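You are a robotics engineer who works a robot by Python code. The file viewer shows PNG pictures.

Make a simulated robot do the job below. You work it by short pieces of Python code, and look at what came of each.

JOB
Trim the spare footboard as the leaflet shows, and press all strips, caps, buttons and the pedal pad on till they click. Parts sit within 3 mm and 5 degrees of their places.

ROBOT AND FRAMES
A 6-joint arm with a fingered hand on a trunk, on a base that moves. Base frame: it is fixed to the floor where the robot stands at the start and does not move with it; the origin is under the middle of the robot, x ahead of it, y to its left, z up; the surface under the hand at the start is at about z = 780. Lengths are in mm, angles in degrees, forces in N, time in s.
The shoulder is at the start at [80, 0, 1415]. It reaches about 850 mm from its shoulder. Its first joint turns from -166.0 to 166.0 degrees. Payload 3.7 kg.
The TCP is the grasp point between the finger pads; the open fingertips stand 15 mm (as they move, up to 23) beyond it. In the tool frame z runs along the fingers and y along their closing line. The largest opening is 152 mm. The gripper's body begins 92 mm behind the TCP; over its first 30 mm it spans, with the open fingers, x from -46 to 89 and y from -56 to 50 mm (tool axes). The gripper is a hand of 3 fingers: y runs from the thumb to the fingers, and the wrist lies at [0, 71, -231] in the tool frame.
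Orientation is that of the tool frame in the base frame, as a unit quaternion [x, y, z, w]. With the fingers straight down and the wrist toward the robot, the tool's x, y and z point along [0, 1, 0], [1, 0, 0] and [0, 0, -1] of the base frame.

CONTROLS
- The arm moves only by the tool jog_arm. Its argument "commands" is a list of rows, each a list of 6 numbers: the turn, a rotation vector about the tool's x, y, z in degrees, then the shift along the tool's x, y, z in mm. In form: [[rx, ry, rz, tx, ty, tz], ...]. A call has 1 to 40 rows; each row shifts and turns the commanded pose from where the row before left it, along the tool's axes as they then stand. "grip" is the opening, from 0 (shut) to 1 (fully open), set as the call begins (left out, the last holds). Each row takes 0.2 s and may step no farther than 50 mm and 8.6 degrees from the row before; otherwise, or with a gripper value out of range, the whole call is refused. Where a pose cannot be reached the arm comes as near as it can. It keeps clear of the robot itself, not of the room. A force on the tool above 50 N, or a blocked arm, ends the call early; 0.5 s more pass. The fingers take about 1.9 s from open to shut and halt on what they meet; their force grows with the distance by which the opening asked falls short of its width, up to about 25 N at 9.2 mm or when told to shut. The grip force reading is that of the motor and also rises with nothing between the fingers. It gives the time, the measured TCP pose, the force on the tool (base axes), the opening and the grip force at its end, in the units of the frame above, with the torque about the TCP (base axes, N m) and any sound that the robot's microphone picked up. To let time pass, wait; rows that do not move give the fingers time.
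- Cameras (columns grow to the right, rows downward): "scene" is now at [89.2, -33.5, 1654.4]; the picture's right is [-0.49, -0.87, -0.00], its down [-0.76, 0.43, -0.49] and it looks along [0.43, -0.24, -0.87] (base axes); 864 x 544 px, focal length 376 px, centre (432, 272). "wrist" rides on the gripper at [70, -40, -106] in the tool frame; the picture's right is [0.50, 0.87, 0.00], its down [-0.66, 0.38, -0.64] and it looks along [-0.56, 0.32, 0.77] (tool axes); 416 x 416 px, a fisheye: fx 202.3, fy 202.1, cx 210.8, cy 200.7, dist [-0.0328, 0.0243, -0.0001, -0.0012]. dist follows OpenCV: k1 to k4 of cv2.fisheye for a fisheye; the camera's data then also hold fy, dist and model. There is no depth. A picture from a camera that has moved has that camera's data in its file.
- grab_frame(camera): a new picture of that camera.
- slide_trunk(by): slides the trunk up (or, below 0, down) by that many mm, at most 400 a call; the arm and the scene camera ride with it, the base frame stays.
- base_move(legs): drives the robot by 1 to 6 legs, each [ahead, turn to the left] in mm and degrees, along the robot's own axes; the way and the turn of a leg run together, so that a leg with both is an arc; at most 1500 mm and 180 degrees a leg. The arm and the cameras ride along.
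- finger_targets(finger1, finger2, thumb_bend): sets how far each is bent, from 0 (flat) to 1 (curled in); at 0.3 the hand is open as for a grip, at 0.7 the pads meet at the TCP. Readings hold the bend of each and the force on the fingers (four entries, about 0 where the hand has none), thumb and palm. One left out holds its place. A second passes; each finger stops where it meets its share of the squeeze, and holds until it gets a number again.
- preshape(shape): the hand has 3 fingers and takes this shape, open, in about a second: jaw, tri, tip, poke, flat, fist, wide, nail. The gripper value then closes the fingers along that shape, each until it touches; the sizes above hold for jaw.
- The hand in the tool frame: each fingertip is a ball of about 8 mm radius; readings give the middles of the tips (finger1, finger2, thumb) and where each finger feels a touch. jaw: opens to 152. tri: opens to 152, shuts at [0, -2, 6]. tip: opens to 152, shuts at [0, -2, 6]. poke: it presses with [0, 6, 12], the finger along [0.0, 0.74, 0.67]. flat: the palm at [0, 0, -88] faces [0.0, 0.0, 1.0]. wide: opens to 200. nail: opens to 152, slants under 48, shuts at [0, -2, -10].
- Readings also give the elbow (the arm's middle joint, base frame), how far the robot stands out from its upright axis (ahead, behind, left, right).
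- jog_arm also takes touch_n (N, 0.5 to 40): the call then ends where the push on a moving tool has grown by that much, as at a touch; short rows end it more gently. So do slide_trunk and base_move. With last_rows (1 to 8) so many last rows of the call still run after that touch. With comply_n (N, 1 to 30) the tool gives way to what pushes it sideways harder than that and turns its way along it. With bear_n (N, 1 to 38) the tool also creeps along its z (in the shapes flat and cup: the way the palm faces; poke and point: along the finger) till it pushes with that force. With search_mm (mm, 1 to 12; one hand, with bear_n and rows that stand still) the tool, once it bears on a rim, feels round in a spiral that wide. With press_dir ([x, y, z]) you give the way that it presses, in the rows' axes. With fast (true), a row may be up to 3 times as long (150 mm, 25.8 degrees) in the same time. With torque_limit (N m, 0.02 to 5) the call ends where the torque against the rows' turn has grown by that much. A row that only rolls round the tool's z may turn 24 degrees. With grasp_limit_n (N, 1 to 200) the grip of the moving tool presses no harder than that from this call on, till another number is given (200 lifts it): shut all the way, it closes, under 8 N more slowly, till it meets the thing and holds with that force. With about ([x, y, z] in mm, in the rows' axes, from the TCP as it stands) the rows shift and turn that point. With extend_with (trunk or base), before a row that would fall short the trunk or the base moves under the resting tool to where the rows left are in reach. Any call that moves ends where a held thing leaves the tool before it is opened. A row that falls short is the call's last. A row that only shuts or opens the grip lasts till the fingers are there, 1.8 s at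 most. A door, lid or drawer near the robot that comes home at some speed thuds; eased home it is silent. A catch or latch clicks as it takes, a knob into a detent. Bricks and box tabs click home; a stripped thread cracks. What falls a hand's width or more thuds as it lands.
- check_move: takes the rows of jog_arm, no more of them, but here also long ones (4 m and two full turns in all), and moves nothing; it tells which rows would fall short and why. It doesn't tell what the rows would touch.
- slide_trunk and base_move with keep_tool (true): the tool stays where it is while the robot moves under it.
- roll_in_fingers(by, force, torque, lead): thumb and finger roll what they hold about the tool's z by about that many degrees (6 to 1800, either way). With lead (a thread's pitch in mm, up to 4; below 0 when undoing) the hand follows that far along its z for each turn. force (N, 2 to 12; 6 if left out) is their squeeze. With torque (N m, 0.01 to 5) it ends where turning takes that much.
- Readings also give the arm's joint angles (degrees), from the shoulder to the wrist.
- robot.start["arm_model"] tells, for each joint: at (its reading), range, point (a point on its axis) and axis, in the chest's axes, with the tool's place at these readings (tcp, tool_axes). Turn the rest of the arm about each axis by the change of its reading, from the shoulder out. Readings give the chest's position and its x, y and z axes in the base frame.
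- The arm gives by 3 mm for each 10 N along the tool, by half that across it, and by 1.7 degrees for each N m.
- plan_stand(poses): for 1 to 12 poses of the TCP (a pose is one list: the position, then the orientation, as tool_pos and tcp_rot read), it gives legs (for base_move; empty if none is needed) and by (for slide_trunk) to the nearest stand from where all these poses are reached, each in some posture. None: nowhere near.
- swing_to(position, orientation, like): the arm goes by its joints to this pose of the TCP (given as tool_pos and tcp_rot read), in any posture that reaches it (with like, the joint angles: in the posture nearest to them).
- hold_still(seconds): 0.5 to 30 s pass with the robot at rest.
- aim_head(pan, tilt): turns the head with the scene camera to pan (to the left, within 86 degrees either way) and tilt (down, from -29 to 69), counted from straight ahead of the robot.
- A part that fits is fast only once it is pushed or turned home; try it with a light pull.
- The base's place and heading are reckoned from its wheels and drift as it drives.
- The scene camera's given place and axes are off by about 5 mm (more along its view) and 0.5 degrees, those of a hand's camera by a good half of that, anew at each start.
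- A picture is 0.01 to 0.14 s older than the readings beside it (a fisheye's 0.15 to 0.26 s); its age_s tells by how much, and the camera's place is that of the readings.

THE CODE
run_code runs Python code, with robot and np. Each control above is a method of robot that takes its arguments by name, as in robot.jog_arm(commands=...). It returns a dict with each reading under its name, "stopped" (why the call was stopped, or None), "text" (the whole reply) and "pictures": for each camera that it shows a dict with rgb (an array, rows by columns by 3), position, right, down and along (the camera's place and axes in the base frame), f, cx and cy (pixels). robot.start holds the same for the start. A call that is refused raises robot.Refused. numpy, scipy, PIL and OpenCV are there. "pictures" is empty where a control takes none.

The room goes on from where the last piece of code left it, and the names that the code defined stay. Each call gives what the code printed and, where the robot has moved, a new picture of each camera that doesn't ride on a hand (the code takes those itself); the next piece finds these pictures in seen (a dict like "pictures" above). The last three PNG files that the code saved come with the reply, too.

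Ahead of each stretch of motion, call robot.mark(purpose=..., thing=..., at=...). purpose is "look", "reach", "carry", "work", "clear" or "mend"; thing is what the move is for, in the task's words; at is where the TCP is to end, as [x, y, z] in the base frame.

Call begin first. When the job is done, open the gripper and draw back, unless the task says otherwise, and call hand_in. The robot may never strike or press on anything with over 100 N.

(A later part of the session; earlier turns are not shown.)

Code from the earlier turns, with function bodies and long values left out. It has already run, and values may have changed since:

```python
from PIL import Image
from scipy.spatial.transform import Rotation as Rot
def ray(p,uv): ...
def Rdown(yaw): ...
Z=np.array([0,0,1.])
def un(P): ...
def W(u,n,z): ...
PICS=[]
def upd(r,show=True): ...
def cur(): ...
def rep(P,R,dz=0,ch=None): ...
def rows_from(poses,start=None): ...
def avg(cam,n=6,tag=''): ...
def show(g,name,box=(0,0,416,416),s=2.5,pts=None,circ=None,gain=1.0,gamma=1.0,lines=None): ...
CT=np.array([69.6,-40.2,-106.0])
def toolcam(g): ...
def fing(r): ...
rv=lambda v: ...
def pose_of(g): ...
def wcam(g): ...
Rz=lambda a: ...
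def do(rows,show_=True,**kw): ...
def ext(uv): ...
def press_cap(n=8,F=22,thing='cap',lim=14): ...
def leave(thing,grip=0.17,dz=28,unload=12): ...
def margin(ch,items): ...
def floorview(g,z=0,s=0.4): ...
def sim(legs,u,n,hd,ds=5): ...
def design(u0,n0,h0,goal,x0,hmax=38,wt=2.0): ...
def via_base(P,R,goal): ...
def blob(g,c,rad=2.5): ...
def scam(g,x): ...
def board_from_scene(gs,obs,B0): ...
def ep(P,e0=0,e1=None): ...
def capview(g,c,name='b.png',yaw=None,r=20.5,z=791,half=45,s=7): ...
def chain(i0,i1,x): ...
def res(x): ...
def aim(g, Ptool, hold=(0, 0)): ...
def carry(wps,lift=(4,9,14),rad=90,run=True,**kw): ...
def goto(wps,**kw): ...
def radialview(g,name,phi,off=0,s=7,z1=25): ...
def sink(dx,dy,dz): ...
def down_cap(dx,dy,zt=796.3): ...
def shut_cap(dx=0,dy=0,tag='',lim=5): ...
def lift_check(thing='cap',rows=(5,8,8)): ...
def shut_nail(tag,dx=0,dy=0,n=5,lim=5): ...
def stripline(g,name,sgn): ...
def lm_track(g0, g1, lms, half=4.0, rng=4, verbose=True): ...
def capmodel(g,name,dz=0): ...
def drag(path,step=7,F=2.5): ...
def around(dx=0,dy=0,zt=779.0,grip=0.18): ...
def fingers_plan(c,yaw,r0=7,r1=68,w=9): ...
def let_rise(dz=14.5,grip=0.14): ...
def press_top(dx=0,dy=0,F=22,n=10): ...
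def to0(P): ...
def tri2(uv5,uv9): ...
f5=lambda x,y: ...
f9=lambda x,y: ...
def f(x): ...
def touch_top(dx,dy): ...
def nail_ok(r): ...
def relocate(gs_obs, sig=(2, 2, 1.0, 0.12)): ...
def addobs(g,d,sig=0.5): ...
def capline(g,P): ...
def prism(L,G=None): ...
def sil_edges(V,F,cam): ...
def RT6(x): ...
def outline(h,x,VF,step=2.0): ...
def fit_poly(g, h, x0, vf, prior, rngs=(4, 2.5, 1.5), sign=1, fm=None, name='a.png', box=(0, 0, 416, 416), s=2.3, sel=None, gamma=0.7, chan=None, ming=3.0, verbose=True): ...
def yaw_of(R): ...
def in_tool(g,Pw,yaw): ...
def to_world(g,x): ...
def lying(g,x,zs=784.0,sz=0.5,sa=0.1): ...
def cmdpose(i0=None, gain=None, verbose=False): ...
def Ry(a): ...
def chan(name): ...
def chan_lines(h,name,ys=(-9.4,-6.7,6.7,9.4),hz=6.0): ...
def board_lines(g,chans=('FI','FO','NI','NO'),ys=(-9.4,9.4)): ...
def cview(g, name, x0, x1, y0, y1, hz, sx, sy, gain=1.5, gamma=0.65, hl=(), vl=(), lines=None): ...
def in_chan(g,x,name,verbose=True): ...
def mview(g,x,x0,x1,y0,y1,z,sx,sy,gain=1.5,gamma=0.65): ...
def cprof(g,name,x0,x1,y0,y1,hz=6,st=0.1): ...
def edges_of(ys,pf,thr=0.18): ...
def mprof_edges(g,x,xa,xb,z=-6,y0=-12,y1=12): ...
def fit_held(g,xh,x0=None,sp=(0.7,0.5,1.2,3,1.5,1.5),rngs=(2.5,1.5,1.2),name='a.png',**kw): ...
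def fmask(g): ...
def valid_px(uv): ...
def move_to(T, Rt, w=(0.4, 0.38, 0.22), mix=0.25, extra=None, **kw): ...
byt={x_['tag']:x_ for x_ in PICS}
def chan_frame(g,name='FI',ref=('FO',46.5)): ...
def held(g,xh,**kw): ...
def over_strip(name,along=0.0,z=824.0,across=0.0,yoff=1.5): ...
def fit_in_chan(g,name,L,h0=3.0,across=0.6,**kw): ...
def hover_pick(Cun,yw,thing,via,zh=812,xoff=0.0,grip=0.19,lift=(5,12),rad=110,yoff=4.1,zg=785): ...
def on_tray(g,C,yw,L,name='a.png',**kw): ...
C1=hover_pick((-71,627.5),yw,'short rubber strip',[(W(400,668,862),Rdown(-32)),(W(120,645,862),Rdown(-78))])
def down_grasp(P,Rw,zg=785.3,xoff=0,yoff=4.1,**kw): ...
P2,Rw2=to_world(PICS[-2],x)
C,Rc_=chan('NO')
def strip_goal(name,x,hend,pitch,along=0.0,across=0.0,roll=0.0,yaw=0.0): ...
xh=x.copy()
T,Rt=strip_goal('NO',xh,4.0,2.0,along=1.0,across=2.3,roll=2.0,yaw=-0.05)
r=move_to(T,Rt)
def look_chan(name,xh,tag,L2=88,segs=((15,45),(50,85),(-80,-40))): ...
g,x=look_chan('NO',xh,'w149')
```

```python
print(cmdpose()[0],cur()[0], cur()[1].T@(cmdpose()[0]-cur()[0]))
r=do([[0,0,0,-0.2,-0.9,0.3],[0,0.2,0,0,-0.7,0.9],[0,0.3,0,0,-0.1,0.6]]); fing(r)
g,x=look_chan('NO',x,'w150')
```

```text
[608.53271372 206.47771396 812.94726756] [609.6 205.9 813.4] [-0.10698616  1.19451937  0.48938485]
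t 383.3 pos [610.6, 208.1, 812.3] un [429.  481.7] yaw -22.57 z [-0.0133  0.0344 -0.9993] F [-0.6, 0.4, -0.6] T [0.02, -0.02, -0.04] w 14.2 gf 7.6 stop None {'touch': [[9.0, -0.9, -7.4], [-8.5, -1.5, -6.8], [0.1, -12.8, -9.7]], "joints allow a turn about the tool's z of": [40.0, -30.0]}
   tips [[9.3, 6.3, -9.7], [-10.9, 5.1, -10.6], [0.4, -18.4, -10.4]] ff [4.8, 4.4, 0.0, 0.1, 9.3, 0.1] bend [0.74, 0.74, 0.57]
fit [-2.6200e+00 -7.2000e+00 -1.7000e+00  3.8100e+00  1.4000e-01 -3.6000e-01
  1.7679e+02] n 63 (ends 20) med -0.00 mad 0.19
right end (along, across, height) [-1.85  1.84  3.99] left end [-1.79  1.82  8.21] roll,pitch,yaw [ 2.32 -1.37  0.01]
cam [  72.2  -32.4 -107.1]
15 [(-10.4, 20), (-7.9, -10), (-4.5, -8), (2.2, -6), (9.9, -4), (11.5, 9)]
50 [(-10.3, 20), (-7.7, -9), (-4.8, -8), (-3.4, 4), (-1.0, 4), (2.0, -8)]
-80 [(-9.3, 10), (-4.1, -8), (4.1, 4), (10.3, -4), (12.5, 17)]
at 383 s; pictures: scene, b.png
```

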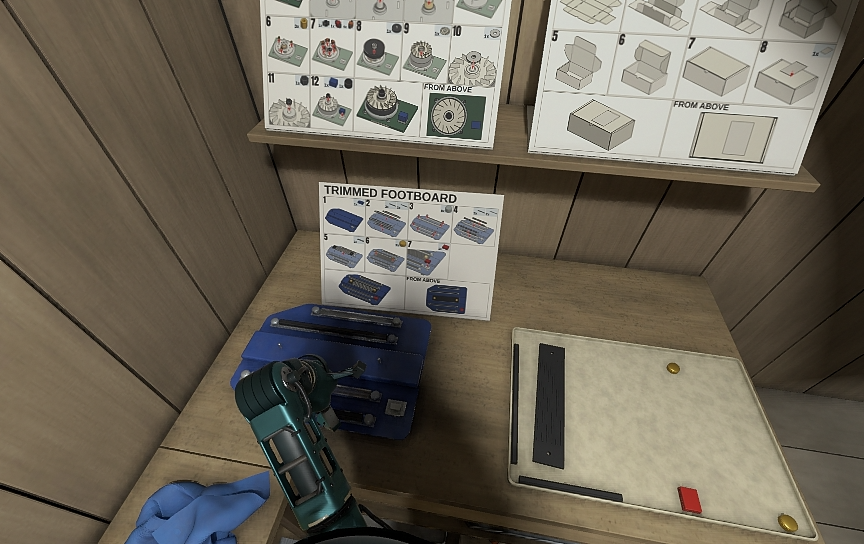

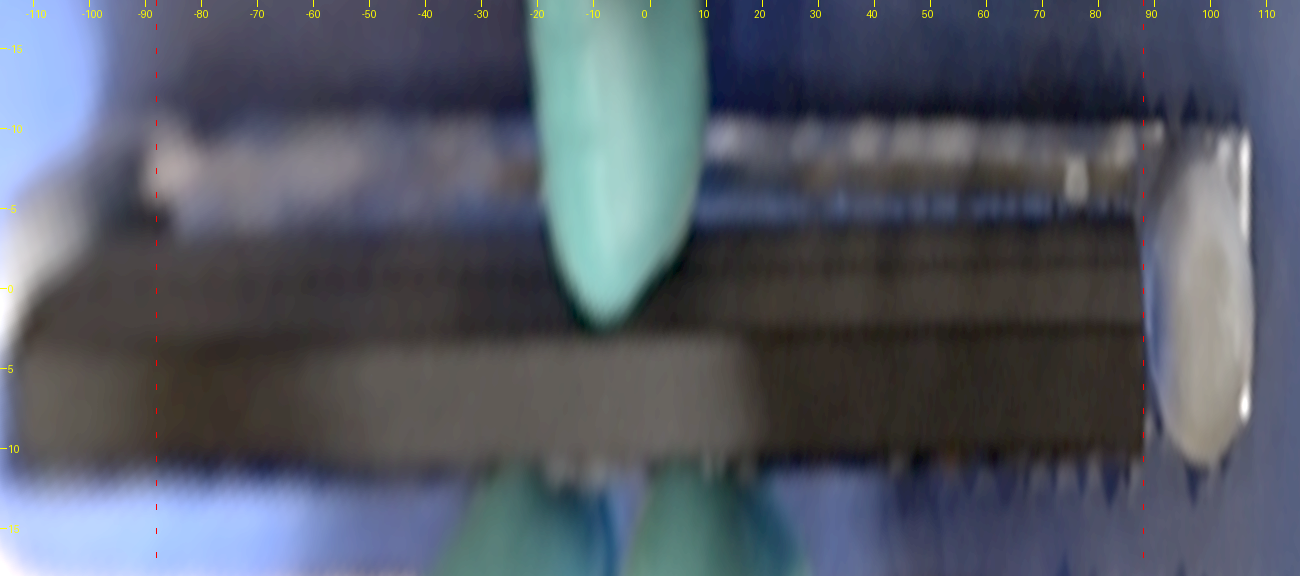

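```python
print(cur()[1].T@(cmdpose()[0]-cur()[0]))
r=do([[0,0.5,0,0.5,-0.7,0.2],[0,0.8,0,0,-0.2,0.6]]+[[0]*6]*3,bear_n=4); fing(r)
g,x=look_chan('NO',x,'w151')
```

```text
[ 1.60666659 -0.30096621  0.88454507]
t 384.8 pos [611.7, 205.5, 811.0] un [427.1 483.7] yaw -22.58 z [-0.0211  0.0172 -0.9996] F [-0.1, -1.3, 4.5] T [-0.05, -0.05, 0.0] w 14.7 gf 7.1 stop None {'mean force': [-0.33, 0.02, 4.13], 'touch': [[8.8, -1.0, -6.9], [-9.1, -1.2, -6.1], [0.9, -12.8, -6.3]], "joints allow a turn about the tool's z of": [40.0, -30.0]}
   tips [[9.3, 6.3, -9.7], [-10.9, 5.1, -10.6], [0.4, -18.4, -10.4]] ff [5.6, 5.2, 0.0, 0.0, 15.0, 0.0] bend [0.74, 0.74, 0.56]
fit [-2.5500e+00 -7.1300e+00 -1.7400e+00  3.5600e+00 -7.0000e-02 -3.1000e-01
  1.7679e+02] n 62 (ends 18) med -0.06 mad 0.19
right end (along, across, height) [-0.31  0.03  4.49] left end [-0.3  -0.35  6.28] roll,pitch,yaw [ 2.02 -0.58  0.12]
cam [  71.9  -34.5 -107.6]
15 [(-11.6, 22), (-9.2, -14), (-6.5, -4), (0.3, -6), (8.0, -4), (9.6, 7)]
50 [(-11.4, 18), (-8.9, -9), (-6.5, -7), (-2.7, 4), (0.4, -7), (9.3, 4)]
-80 [(-10.1, 8), (-6.5, -10), (1.8, 4), (7.6, -3), (9.8, 16)]
at 385 s; pictures: scene, b.png
```

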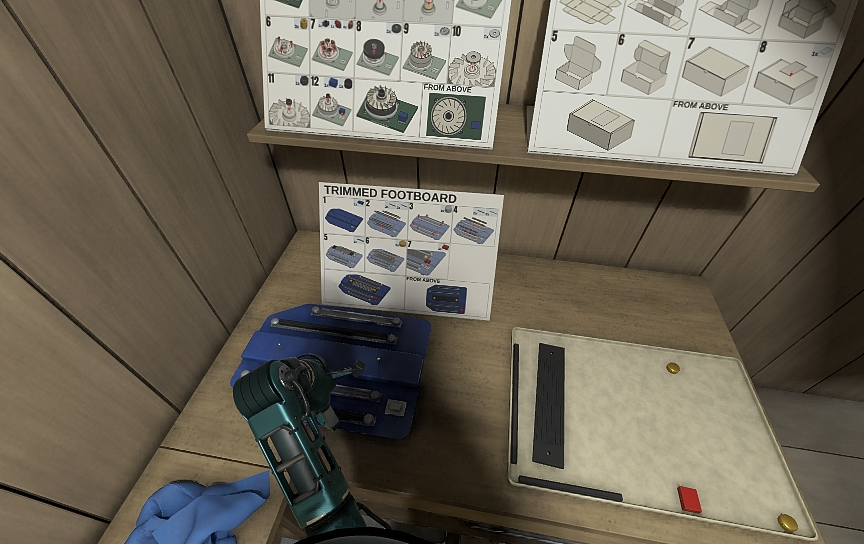

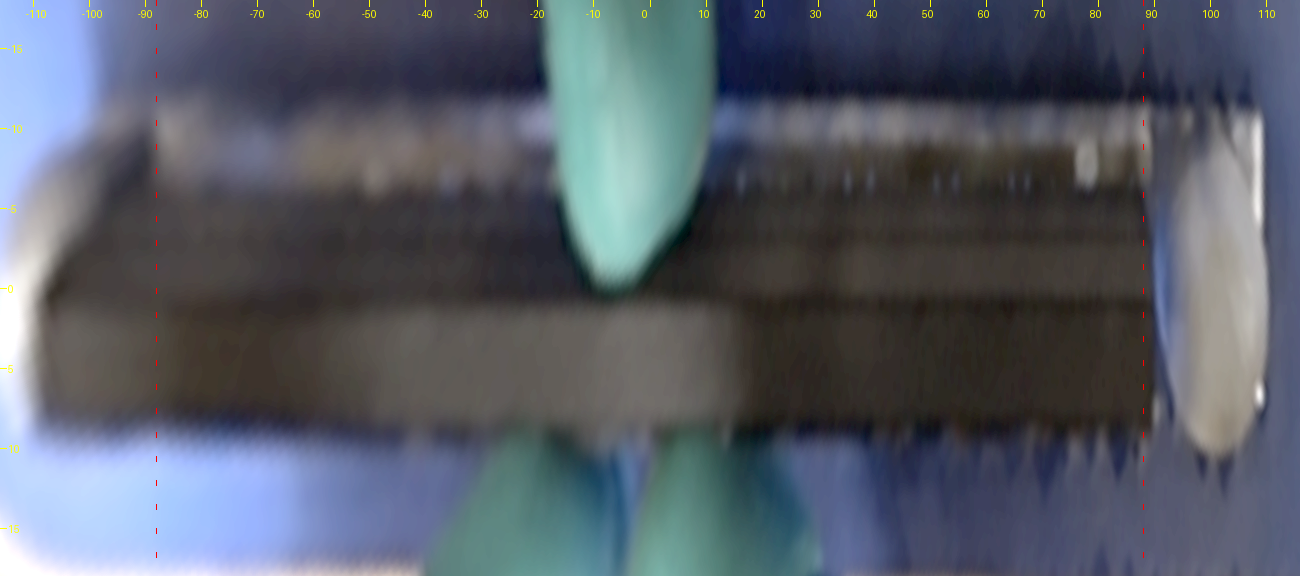

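```python
def release_over(name,thing,across=0.6,along=0.0,z=824.5,grip=0.15):
    T,Rt=over_strip(name,along,z,across=across)
    robot.mark(purpose='work',thing=thing,at=[float(T[0].round()),float(T[1].round()),818])
    pc,Rc=cmdpose(); p1=pc.copy(); p1[2]=819.5; p2=T*0.5+pc*0.5; p2[2]=z
    v=np.degrees(Rot.from_matrix(Rt@Rc.T).as_rotvec())
    r=do([[0]*6]+rows_from([(p1,rv(v*0.4)@Rc),(p2,rv(v*0.8)@Rc),(T,Rt)],start=(pc,Rc)),grip=grip); fing(r); return r
def look_in(name,L,tag,across=0.6,h0=3,segs=((15,45),(50,85),(-80,-40))):
    g=avg('wrist',10,tag); C,Rc_=chan(name); x=fit_in_chan(g,name,L,h0=h0,across=across); print('cam',(Rc_.T@(wcam(g)['position']-C)).round(1)); L2=L/2
    for xa,xb in segs: print(xa,edges_of(*cprof(g,name,xa,xb,-16,16)))
    cview(g,name,-L2-28,L2+28,-18,18,6,1300/(2*L2+56),16,vl=(L2,-L2),gain=2.2).save('b.png'); return g,x
r=release_over('NO','short rubber strip',across=1.0,grip=0.155)
g,x=look_in('NO',176.8,'w152',across=1)
```

```text
t 386.7 pos [616.4, 207.9, 825.7] un [431.1 487.1] yaw -22.17 z [-6.0e-04  4.4e-03 -1.0e+00] F [0.3, -0.1, 0.6] T [0.02, -0.02, -0.01] w 23.8 gf 0.0 stop None {"joints allow a turn about the tool's z of": [40.0, -30.0]}
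   tips [[17.9, 10.4, -9.2], [-17.2, 9.8, -10.0], [-0.4, -20.1, -9.7]] ff [0.0, 0.0, 0.0, 0.0, 0.0, 0.1] bend [0.7, 0.7, 0.55]
fit [ 0.000e+00 -2.750e+00  1.628e+01  9.400e-01  2.800e-01  1.300e-01
  1.768e+02] n 72 (ends 17) med 0.01 mad 0.23
right end (along, across, height) [-0.72  1.4   2.34] left end [-0.72  1.2   2.1 ] roll,pitch,yaw [0.78 0.08 0.06]
cam [  68.2  -35.6 -123.6]
15 [(-10.2, 15), (-7.3, -7), (-5.4, -9), (-0.1, -4), (9.2, 18), (11.1, -9)]
50 [(-10.1, 19), (-7.5, -9), (-5.3, -8), (-0.1, -4), (7.4, -4), (9.1, 13), (11.0, -12)]
-80 [(-8.9, 12), (-5.5, -12), (1.4, 3), (8.9, 14), (11.5, -5)]
at 387 s; pictures: scene, b.png
```

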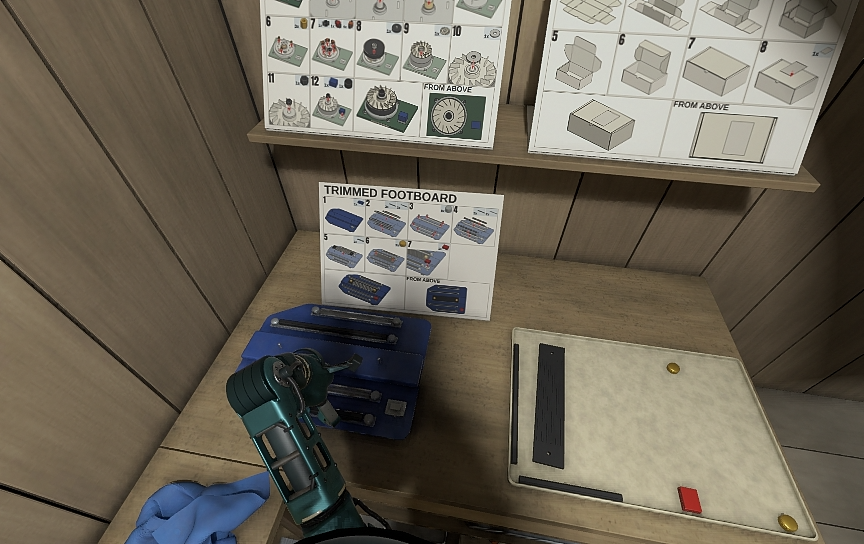

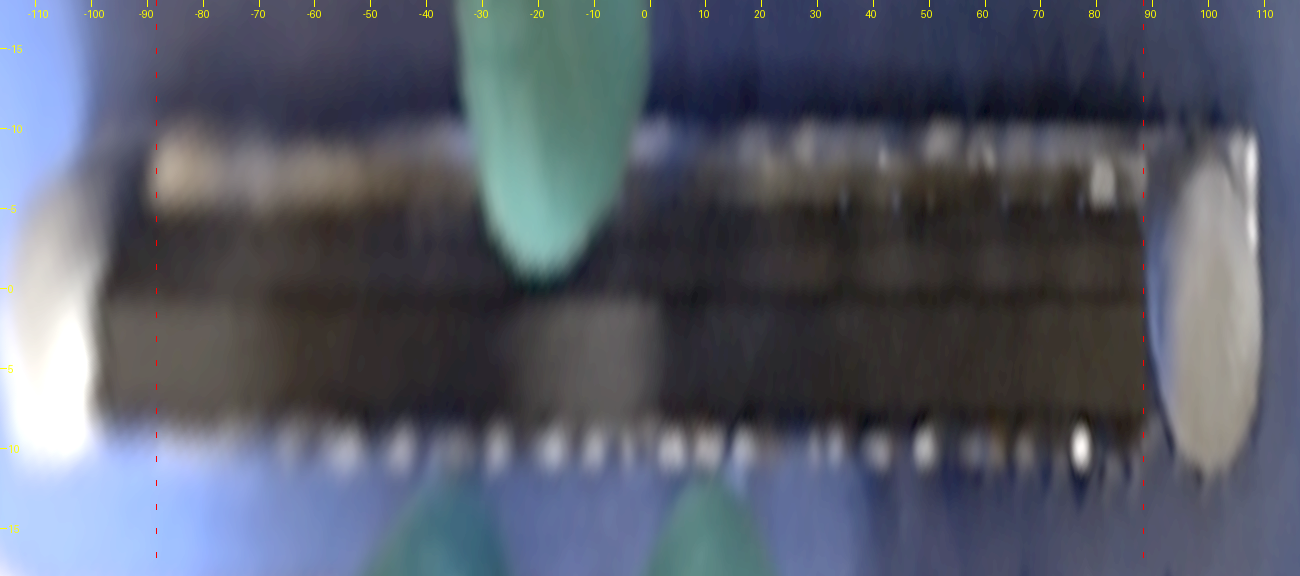

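```python
r=press_top(0,-1.0,F=24,n=10)
g,x=look_in('NO',176.8,'w153',across=1,h0=1)
```

```text
t 388.9 pos [617.5, 208.6, 818.4] un [432.2 487.9] yaw -22.18 z [ 0.0105  0.0023 -0.9999] F [-3.6, 0.5, 23.1] T [0.0, 0.02, -0.01] w 0.0 gf 12.1 stop None {'mean force': [-0.9, 0.18, 7.34], "joints allow a turn about the tool's z of": [50.0, -30.0], 'heard': 'snap'}
   tips [[5.9, 3.5, -10.9], [-5.9, 2.3, -10.9], [-0.5, -6.6, -11.0]] ff [0.0, 0.0, 0.0, 0.1, 0.0, 0.0] bend [0.76, 0.76, 0.9]
fit [ 1.140e+00 -1.600e+00  9.580e+00  4.000e-01  7.000e-01  1.000e-01
  1.768e+02] n 53 (ends 16) med 0.01 mad 0.23
right end (along, across, height) [-0.97  1.46  1.52] left end [-0.97  1.28  0.47] roll,pitch,yaw [0.93 0.34 0.06]
cam [  67.1  -35.2 -116. ]
15 [(-10.4, 20), (-7.8, -12), (-5.5, -7), (8.9, 19), (10.8, -9)]
50 [(-10.2, 18), (-7.1, -5), (-5.5, -11), (7.3, -4), (9.1, 23), (10.9, -21)]
-80 [(-10.4, 10), (-5.8, -12), (0.9, 4), (8.4, 17), (10.9, -8)]
at 389 s; pictures: scene, b.png
```

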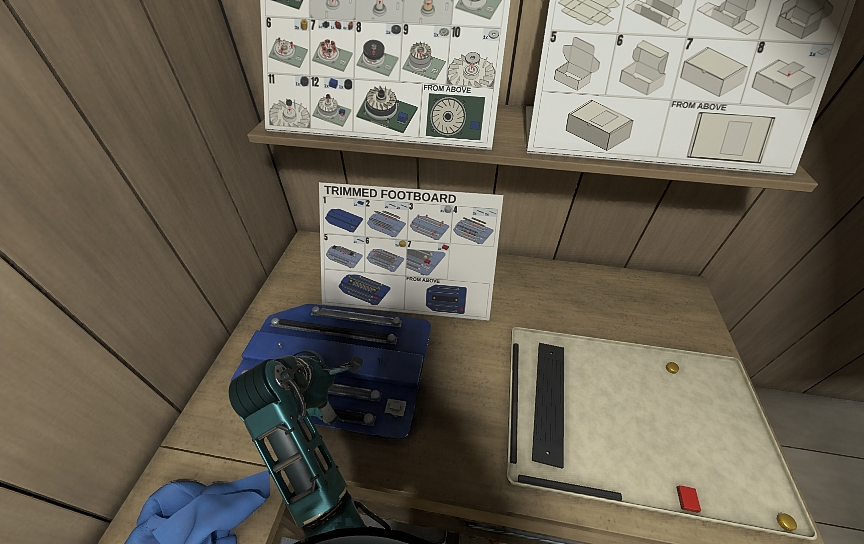

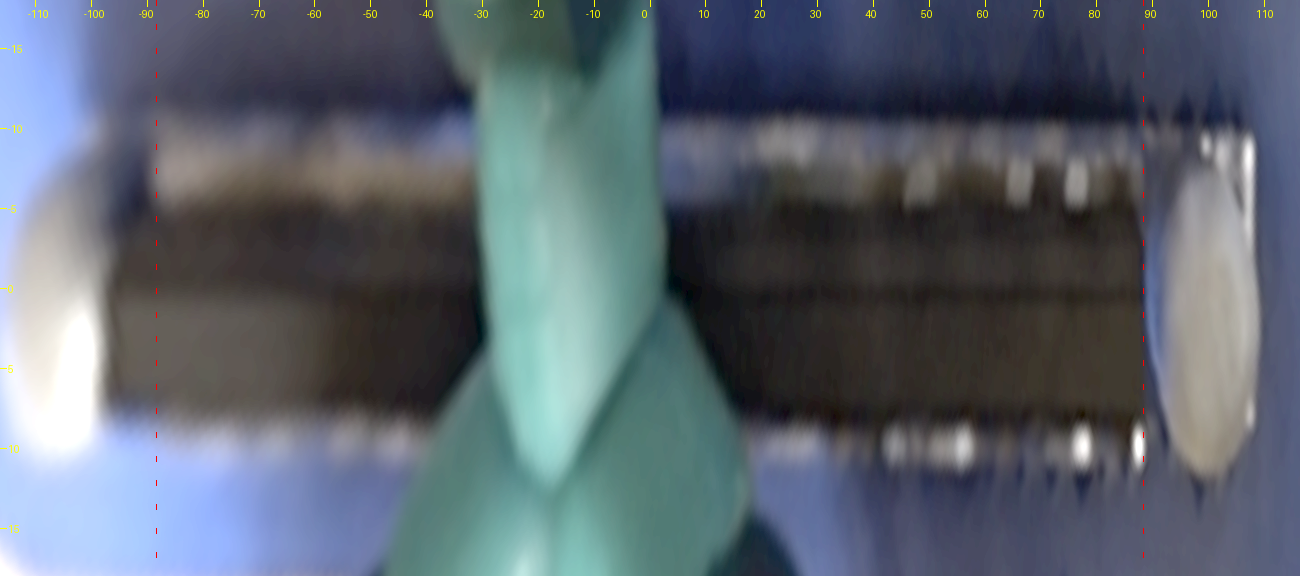

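```python
yw=-22.87-0.3
C1=hover_pick((-45,442.5),yw,'short rubber strip',[(W(380,492,866),Rdown(-24)),(W(170,500,868),Rdown(-24)),(W(20,462,850),Rdown(-23.3))],zh=816,grip=0.15,zg=789,rad=80)
g=avg('wrist',6,'w154'); x,P,Rw=on_tray(g,C1,yw,176.8,sel=lambda Pm,uv:True)
show(g,'b.png',s=2.3,gamma=0.7)
```

```text
max err 25.1 J6min -100 J7 -172..172 J4min 111 elbow zmin 925 (n 216)
[[413, 490, 846], [381, 492, 860], [340, 493, 865], [299, 495, 867], [258, 497, 867], [217, 497, 867], [176, 495, 866], [135, 489, 863], [95, 481, 859], [55, 471, 854], [16, 459, 849], [-23, 446, 844], [-45, 438, 830], [-45, 438, 816]]
Traceback (most recent call last):
  File "code254", line 2, in <module>
    C1=hover_pick((-45,442.5),yw,'short rubber strip',[(W(380,492,866),Rdown(-24)),(W(170,500,868),Rdown(-24)),(W(20,462,850),Rdown(-23.3))],zh=816,grip=0.15,zg=789,rad=80)
  File "code243", line 4, in hover_pick
    r=carry(via+[(T+Z*26-0*Rg[:,1],Rg),(T,Rg)],lift=lift,rad=rad,grip=grip); return C
  File "code142", line 8, in carry
    assert o[:,0].max()<1.0
           ^^^^^^^^^^^^^^^^
AssertionError
at 389 s; pictures: none, as the robot has not moved
```

```python
for (u,n) in ((-45,447),(-70,468),(-128,482)):
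    for yw in (-203,-190,-175):
        print(u,n,yw,rep(W(u,n,790),Rdown(yw)),'|',rep(W(u,n,850),Rdown(yw)))
for u,n,yw in ((380,492,-40),(270,510,-80),(160,510,-120),(60,490,-160),(0,470,-185),(160,560,-120),(160,600,-100)): print(u,n,yw,rep(W(u,n,866),Rdown(yw)))
A=show(byt['w57'],None,box=(50,130,370,290),s=4,gamma=0.7); B=show(PICS[-1] if False else {x_['tag']:x_ for x_ in PICS}['w146'],None,box=(50,130,370,290),s=4,gamma=0.7)
I=Image.new('RGB',(1280,1284)); I.paste(A,(0,0)); I.paste(B,(0,644)); I.save('a.png'); print(byt['w57']['tips'])
```

```text
-45 447 -203 [77, 6, 101, -29, -115, -54] e93.8 elb [136, 238] z930 | [78, 2, 116, -32, -115, -60] e125.1 elb [151, 217] z926
-45 447 -190 [75, 8, 101, -35, -115, -68] e73.9 elb [132, 248] z933 | [75, 5, 115, -39, -115, -75] e104.6 elb [142, 233] z929
-45 447 -175 [72, 9, 102, -41, -115, -81] e47.5 elb [130, 258] z935 | [72, 8, 114, -44, -115, -89] e77.6 elb [136, 250] z933
-70 468 -203 [75, 55, 13, -24, -115, -37] e69.2 elb [6, 427] z1101 | [77, 59, 13, -25, -115, -45] e98.9 elb [-9, 430] z1123
-70 468 -190 [76, 16, 90, -36, -115, -68] e65.8 elb [104, 287] z948 | [75, 13, 104, -40, -115, -76] e98.1 elb [116, 271] z941
-70 468 -175 [73, 17, 92, -41, -115, -81] e38.5 elb [107, 292] z949 | [73, 15, 104, -45, -115, -90] e69.7 elb [112, 284] z945
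-128 482 -203 [80, 54, 22, -27, -115, -43] e41.6 elb [-10, 409] z1093 | [80, 63, 13, -27, -115, -46] e62.1 elb [-28, 424] z1140
-128 482 -190 [79, 33, 63, -36, -115, -67] e38.1 elb [41, 349] z1001 | [78, 63, 13, -33, -115, -55] e64.7 elb [-19, 432] z1143
-128 482 -175 [77, 28, 77, -41, -115, -81] e12.0 elb [63, 333] z981 | [78, 27, 87, -45, -115, -91] e45.4 elb [64, 330] z979
380 492 -40 [-2, 14, 119, -35, -107, -139] e0.0 elb [256, 266] z943
270 510 -80 [13, 11, 121, -46, -115, -123] e13.0 elb [225, 271] z938
160 510 -120 [33, 7, 121, -48, -115, -107] e53.7 elb [189, 256] z931
60 490 -160 [54, 3, 121, -44, -115, -88] e94.9 elb [166, 234] z927
0 470 -185 [67, 2, 120, -38, -115, -73] e118.7 elb [158, 222] z926
160 560 -120 [33, 17, 108, -48, -115, -106] e44.0 elb [195, 311] z949
160 600 -100 [33, 25, 101, -44, -113, -119] e0.0 elb [200, 354] z971
[[19.0, 11.1, 5.7], [-19.7, 11.0, 5.6], [-0.1, -22.5, 6.1]]
at 389 s; pictures: a.png
```

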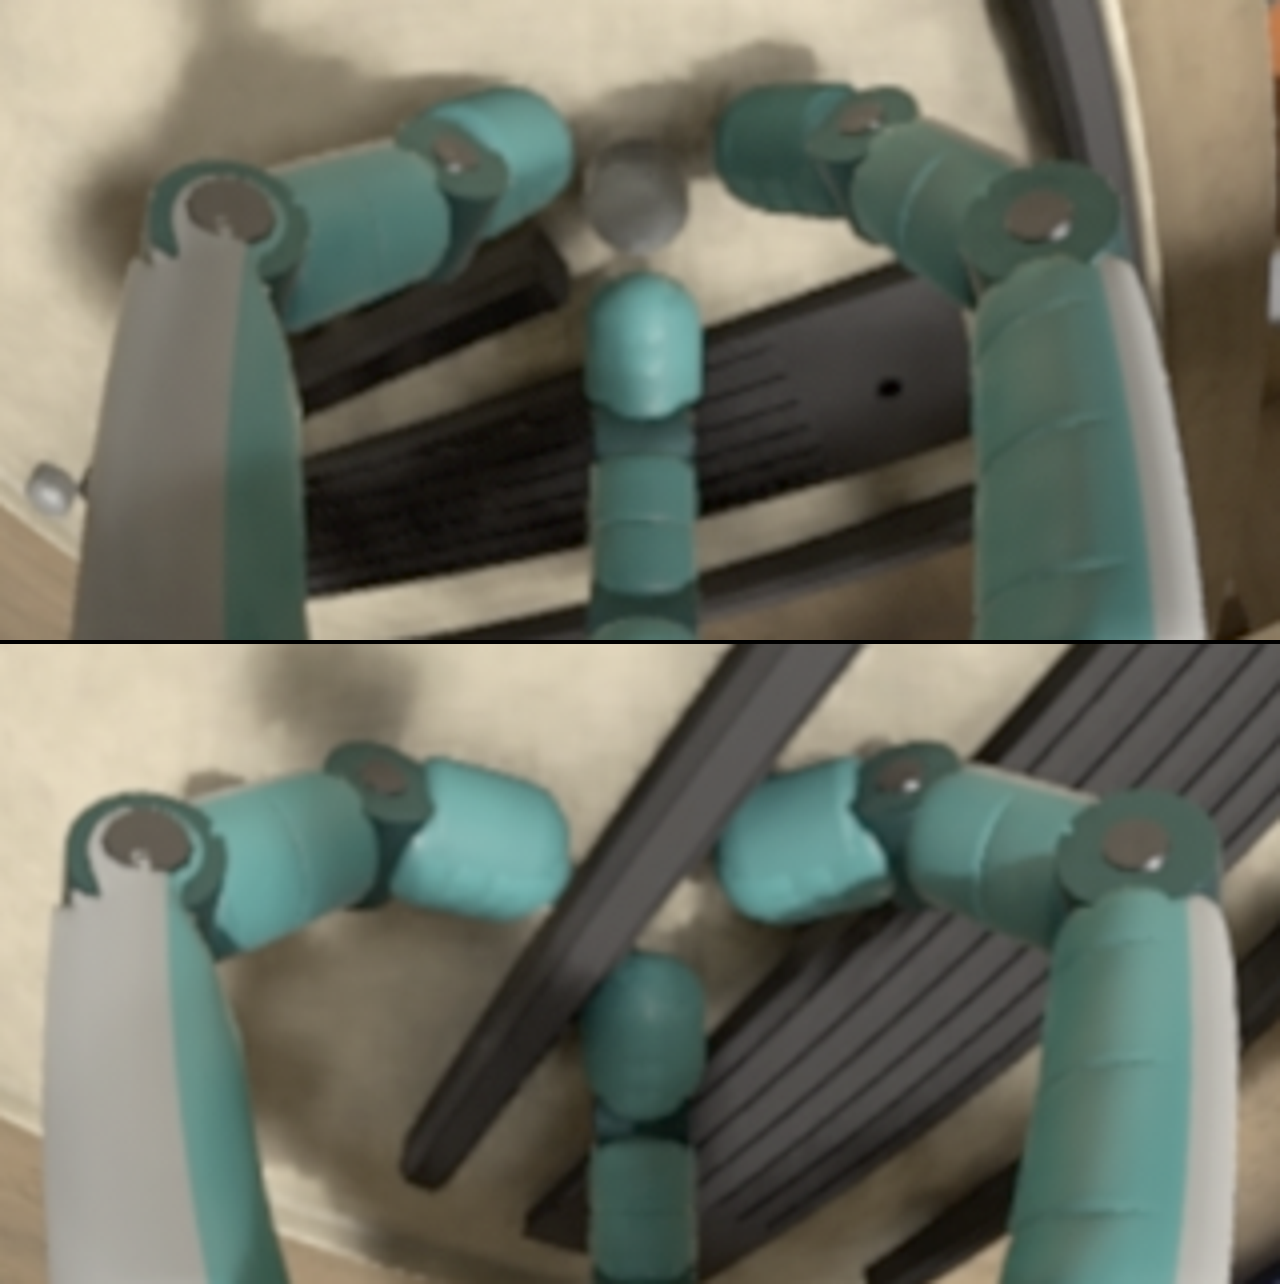

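```python
hT=toolcam(g)
for nm,pts in (('tip',[(163.8,168.3),(107.5,181.8)]),('nail',[(145,163.3),(86.3,179)])):
    for uv,xo in zip(pts,(8.5,9.5)):
        d=ray(hT,uv); print(nm,(CT+d*(xo-CT[0])/d[0]).round(1))
for (u,n) in ((-45,447),(-70,468),(-130,482)):
    for yw in (-85.4,-95,-140):
        print(u,n,yw,rep(W(u,n,790),Rdown(yw)),'|',rep(W(u,n,850),Rdown(yw)))
for nm in ('FO','NI'):
    C,_=chan(nm)
    for yw in (-22.2,-84.6,-139.2,40.8): print(nm,yw,rep(C+Z*5,Rdown(yw)),'|',rep(C+Z*55,Rdown(yw)))
for yw in (-50,-113): print('R1',yw,rep(W(50,595,790),Rdown(yw)),'|',rep(W(50,595,850),Rdown(yw)))
```

```text
tip [  8.5 -33.7 -13.6]
tip [  9.5 -55.1 -42. ]
nail [  8.5 -44.1 -16.6]
nail [  9.5 -63.8 -45.7]
-45 447 -85.4 [75, 0, 118, -18, -83, -156] e0.0 elb [158, 212] z925 | [75, 5, 127, -18, -96, -160] e0.0 elb [141, 236] z929
-45 447 -95 [73, 1, 117, -24, -86, -146] e0.0 elb [155, 218] z926 | [73, 6, 126, -25, -98, -152] e0.0 elb [140, 242] z931
-45 447 -140 [68, 9, 107, -43, -109, -109] e0.0 elb [137, 259] z935 | [69, 12, 116, -46, -115, -118] e11.1 elb [129, 273] z939
-70 468 -85.4 [76, 5, 112, -17, -81, -157] e0.0 elb [139, 235] z929 | [76, 10, 121, -17, -94, -160] e0.0 elb [124, 257] z936
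-70 468 -95 [74, 6, 111, -23, -84, -147] e0.0 elb [138, 241] z931 | [74, 11, 119, -23, -96, -152] e0.0 elb [123, 263] z938
-70 468 -140 [70, 14, 100, -42, -107, -109] e0.0 elb [120, 282] z943 | [70, 18, 109, -45, -115, -117] e1.4 elb [110, 300] z952
-130 482 -85.4 [83, 13, 102, -13, -77, -161] e0.0 elb [103, 264] z942 | [83, 17, 110, -13, -89, -164] e0.0 elb [88, 280] z950
-130 482 -95 [81, 14, 101, -20, -80, -151] e0.0 elb [103, 269] z943 | [81, 18, 109, -20, -91, -155] e0.0 elb [89, 286] z952
-130 482 -140 [77, 21, 89, -40, -100, -110] e0.0 elb [86, 307] z961 | [77, 25, 98, -42, -109, -118] e0.0 elb [76, 321] z970
FO -22.2 [12, 46, 48, -20, -60, -148] e0.0 elb [307, 419] z1056 | [12, 47, 58, -19, -69, -151] e0.0 elb [308, 421] z1058
FO -84.6 [8, 63, 13, -41, -78, -77] e21.3 elb [347, 453] z1143 | [8, 68, 13, -40, -83, -81] e10.7 elb [352, 460] z1169
FO -139.2 [11, 64, 13, -22, -99, -34] e55.1 elb [334, 463] z1151 | [11, 69, 13, -23, -105, -36] e45.3 elb [339, 470] z1176
FO 40.8 [20, 49, 42, 29, -63, 130] e0.0 elb [277, 445] z1071 | [20, 49, 53, 27, -73, 136] e0.0 elb [277, 444] z1070
NI -22.2 [-5, 21, 94, -27, -85, -140] e0.0 elb [291, 291] z961 | [-5, 25, 100, -27, -94, -145] e0.0 elb [303, 303] z971
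NI -84.6 [-8, 34, 73, -42, -115, -86] e0.0 elb [340, 328] z1002 | [-7, 35, 78, -45, -115, -94] e27.4 elb [343, 332] z1006
NI -139.2 [-2, 61, 13, -15, -115, -23] e23.9 elb [391, 414] z1132 | [-1, 64, 13, -16, -115, -27] e53.1 elb [393, 422] z1150
NI 40.8 [5, 20, 97, 18, -81, 154] e0.0 elb [264, 302] z957 | [5, 23, 103, 18, -90, 157] e0.0 elb [274, 317] z966
R1 -50 [55, 13, 102, -8, -76, -169] e0.0 elb [149, 289] z942 | [55, 17, 110, -8, -88, -171] e0.0 elb [143, 310] z950
R1 -113 [48, 22, 88, -40, -100, -109] e0.0 elb [157, 340] z963 | [48, 25, 96, -42, -109, -117] e0.0 elb [154, 356] z972
at 389 s; pictures: none, as the robot has not moved
```

```python
ys=-23.17; yw=ys-59.7
C1=W(-45,442.5,784); Rs_=Rdown(ys); Rg=Rdown(yw); T=C1-Rs_[:,1]*3.5; T[2]=828
robot.mark(purpose='clear',thing='short rubber strip',at=[600,170,868])
r=carry([(W(395,494,868),Rdown(-27))],lift=(6,13),grip=0.3)
robot.mark(purpose='reach',thing='short rubber strip',at=[float(T[0].round()),float(T[1].round()),807])
r=upd(robot.preshape(shape='tip'))
r=goto([(W(170,500,870),Rdown(-54)),(W(10,462,860),Rdown(-76)),(T+Z*20,Rg),(T,Rg)],rad=80,grip=0.075)
g=avg('wrist',6,'w154'); x,P,Rw=on_tray(g,C1,ys,176.8)
show(g,'b.png',s=2.3,gamma=0.7)
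```

```text
max err 0.0 J6min -102 J7 -147..-143 J4min 111 elbow zmin 941 (n 254)
[[408, 492, 857], [395, 494, 868]]
t 390.1 pos [610.4, 169.4, 873.4] un [393.3 496.6] yaw -27.07 z [ 0.0034  0.0021 -1.    ] F [-0.3, 0.4, 0.4] T [0.0, -0.02, 0.04] w 47.1 gf 0.0 stop None {"joints allow a turn about the tool's z of": [30.0, -30.0]}
   tips [[26.1, 14.9, -10.1], [-27.2, 15.8, -10.0], [0.1, -31.9, -9.1]] ff [0.0, 0.1, 0.0, 0.0, 0.1, 0.0] bend [0.63, 0.62, 0.49]
t 391.0 pos [610.2, 169.6, 873.2] un [393.4 496.3] yaw -27.07 z [ 0.  0. -1.] F [0.2, 0.1, -0.2] T [0.02, 0.02, -0.01] w 143.9 gf 0.0 stop None {}
max err 0.0 J6min -105 J7 -162..-149 J4min 123 elbow zmin 926 (n 229)
[[374, 495, 873], [340, 496, 872], [299, 497, 872], [259, 498, 871], [218, 498, 871], [178, 496, 869], [138, 491, 868], [98, 483, 865], [58, 473, 863], [19, 464, 859], [-20, 453, 854], [-44, 446, 842], [-45, 446, 828]]
t 394.4 pos [392.6, -213.8, 829.4] un [-44.4 444.8] yaw -82.89 z [-0.0041  0.0017 -1.    ] F [0.0, -0.2, -0.5] T [0.0, 0.01, 0.03] w 11.2 gf 0.0 stop None {"joints allow a turn about the tool's z of": [50.0, -10.0]}
   tips [[10.4, 6.4, 5.0], [-10.5, 6.4, 4.8], [0.0, -13.6, 6.2]] ff [0.0, 0.0, 0.0, 0.0, 0.0, 0.1] bend [0.69, 0.69, 0.67]
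fit [-5.0000e-02  1.4100e+00  4.5890e+01  1.9000e-01  7.0000e-02 -5.9980e+01
  1.7674e+02] n 98 (ends 14) med 0.31 mad 0.31
world [-42.1 443.5] 783.7 yaw -22.93
at 394 s; pictures: scene, a.png, b.png
```

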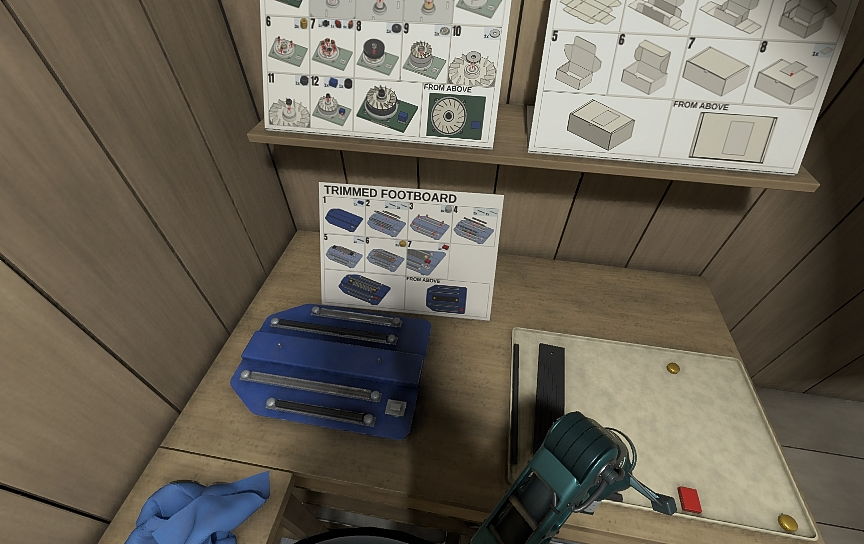

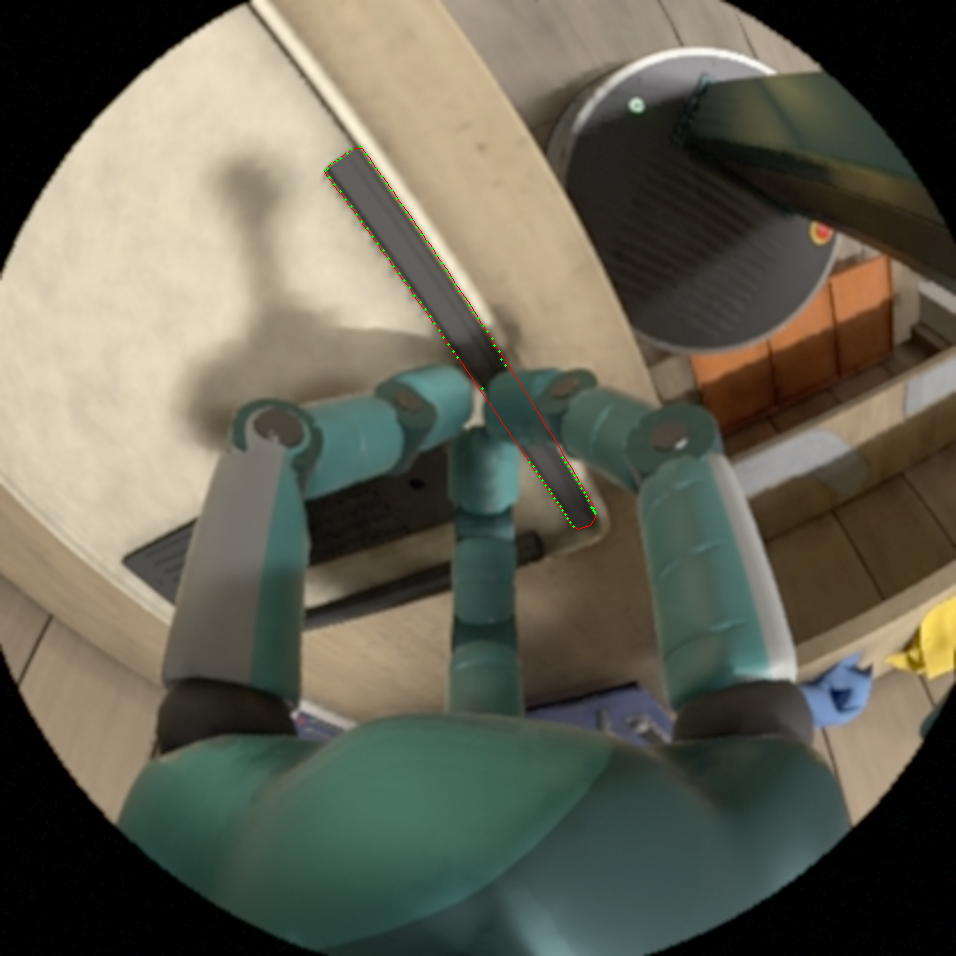

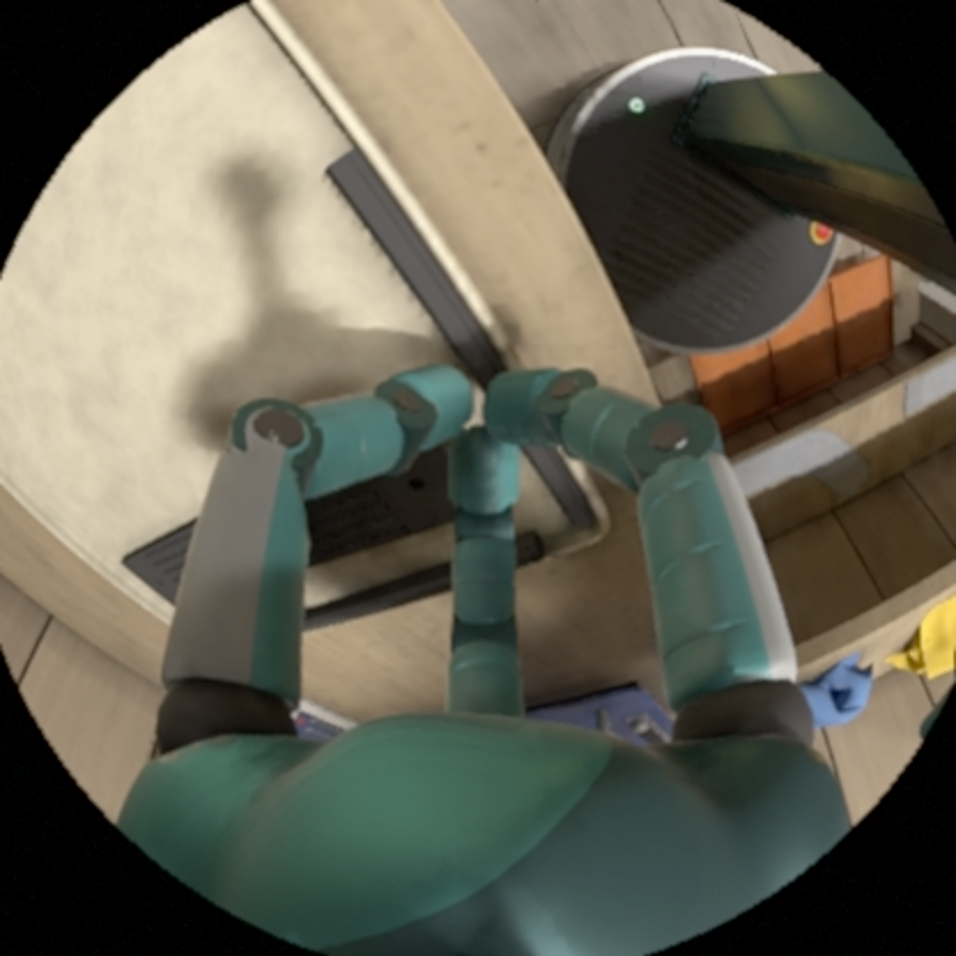

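```python
def astride(P,Rw,dyaw,off,z=804.5,xoff=0):
    Rg=Rdown(yaw_of(Rw)+dyaw); T=P+Rw[:,1]*off+Rw[:,0]*xoff; T[2]=z
    pc,Rc=cmdpose(); p,R=cur(); pc=pc+0.25*(p-pc); v=np.degrees(Rot.from_matrix(Rg@Rc.T).as_rotvec()); d=T-pc
    poses=[(pc+np.r_[d[:2]*a,d[2]*b],rv(a*v)@Rc) for a,b in ((0.55,0.3),(0.95,0.62),(1,0.85),(1,1))]
    r=do(rows_from(poses,start=(pc,Rc))); fing(r); return r
r=astride(P,Rw,-59.7,-2.6,z=805.3)
g=avg('wrist',6,'w155'); x,P,Rw=on_tray(g,P,yaw_of(Rw),176.8)
p,R=pose_of(g); print('hand in strip frame',(Rw.T@(p-P)).round(1), [(Rw.T@(p+R@np.array(t)-P)).round(1).tolist() for t in r['fingertips']])
```

```text
t 395.5 pos [394.7, -211.7, 808.6] un [-41.7 445.9] yaw -82.43 z [ 2.e-03  1.e-04 -1.e+00] F [1.7, -0.6, 1.9] T [0.01, 0.01, -0.03] w 11.8 gf 0.0 stop None {'touch': [[10.0, 5.8, 14.7], [-8.8, 10.3, 14.4], None], "joints allow a turn about the tool's z of": [60.0, -10.0]}
   tips [[12.1, 7.2, 5.9], [-13.1, 7.9, 5.7], [0.0, -13.6, 6.2]] ff [1.5, 2.1, 0.0, 0.0, 0.1, 0.0] bend [0.67, 0.67, 0.67]
fit [ 3.370e+00  3.000e-02  2.551e+01 -3.000e-02  1.000e-02 -6.010e+01
  1.761e+02] n 106 (ends 19) med 0.46 mad 0.46
world [-43.3 442.9] 783.1 yaw -22.39
hand in strip frame [ -1.7  -2.9 -25.5] [[-1.9, 11.2, -19.6], [-15.0, -10.3, -19.8], [10.1, -9.7, -19.3]]
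at 395 s; pictures: scene, a.png
```

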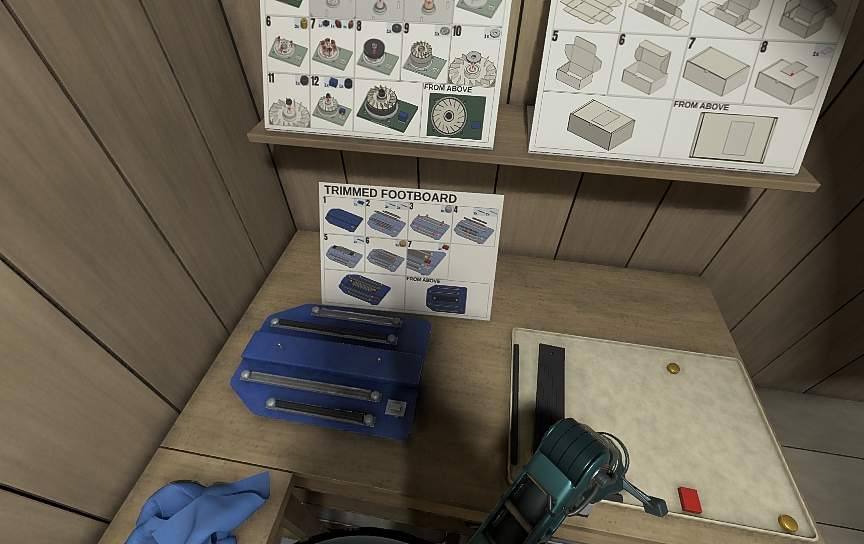

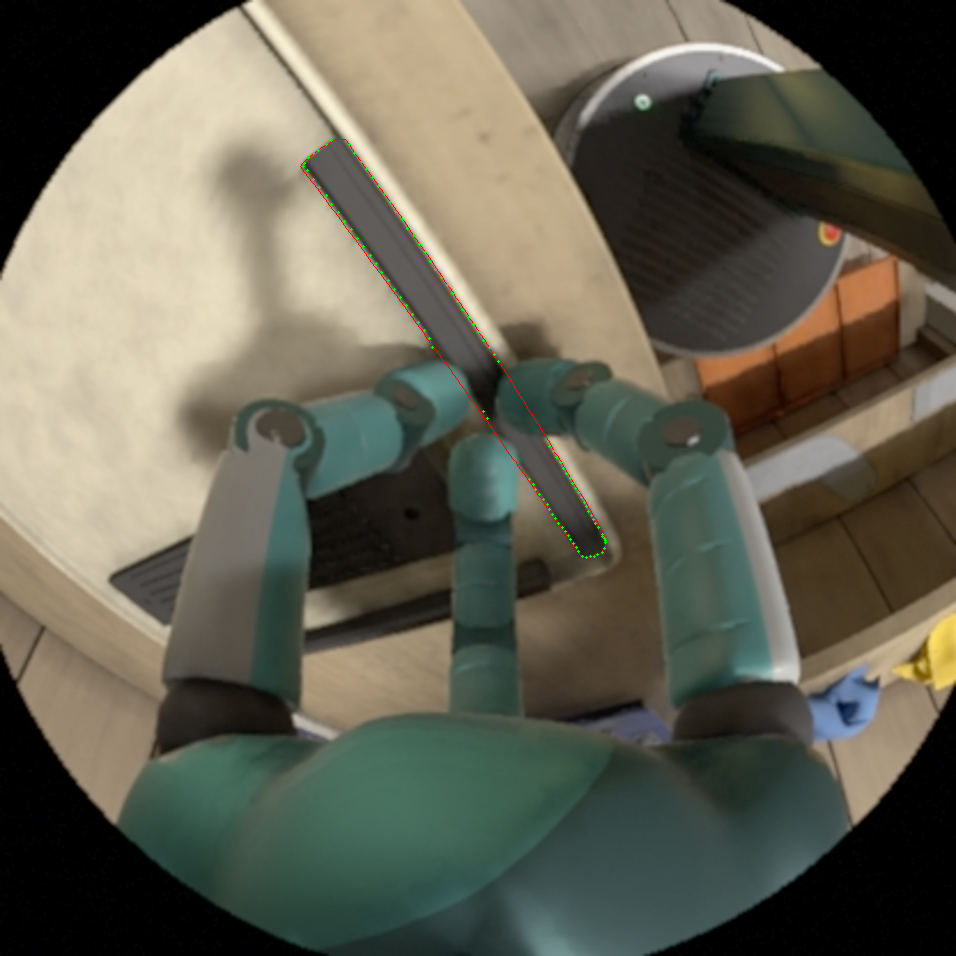

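```python
def slide(steps,F=3.0,extra=1):
    p,R=cur(); rows=[]
    for du,dn in steps:
        d=R.T@(W(du,dn,0)); rows.append([0,0,0,d[0],d[1],0])
    r=do(rows+[[0]*6]*extra,bear_n=F); fing(r); return r
robot.mark(purpose='work',thing='short rubber strip',at=[float(v) for v in W(-68,469,807).round(0)])
r=slide([(0,3),(-1.5,4),(-5,5),(-7,4.5),(-7,4),(-5,2.5)],extra=0)
g=avg('wrist',6,'w156'); p,_=cur(); x,P,Rw=on_tray(g,W(un(p)[0]-1,un(p)[1]-3.5,784),yaw_of(Rw),176.8,rngs=(7,4,2.5,1.5))
p,R=pose_of(g); print('hand in strip frame',(Rw.T@(p-P)).round(1), [(Rw.T@(p+R@np.array(t)-P)).round(1).tolist() for t in r['fingertips']])
```

```text
t 397.2 pos [404.6, -244.5, 806.6] un [-68.  467.8] yaw -82.43 z [-1.e-04  2.e-03 -1.e+00] F [0.6, 0.7, 0.4] T [0.03, 0.01, 0.02] w 10.4 gf 0.0 stop None {'touch': [[7.7, 4.7, 10.4], [-7.5, 10.7, 11.4], None], "joints allow a turn about the tool's z of": [60.0, -10.0]}
   tips [[12.3, 7.6, 7.4], [-12.2, 7.0, 6.6], [0.0, -13.6, 6.2]] ff [1.2, 0.3, 0.1, 0.0, 0.2, 0.0] bend [0.66, 0.67, 0.67]
fit [-1.7400e+00  1.0980e+01  2.2720e+01  1.4000e-01  5.0000e-02 -6.0270e+01
  1.7701e+02] n 109 (ends 19) med -0.17 mad 0.19
world [-56.9 463.7] 784.4 yaw -22.20
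hand in strip frame [ 10.4  -4.  -22.7] [[9.9, 10.5, -15.3], [-1.7, -11.1, -16.1], [22.2, -10.7, -16.5]]
at 397 s; pictures: scene, a.png
```

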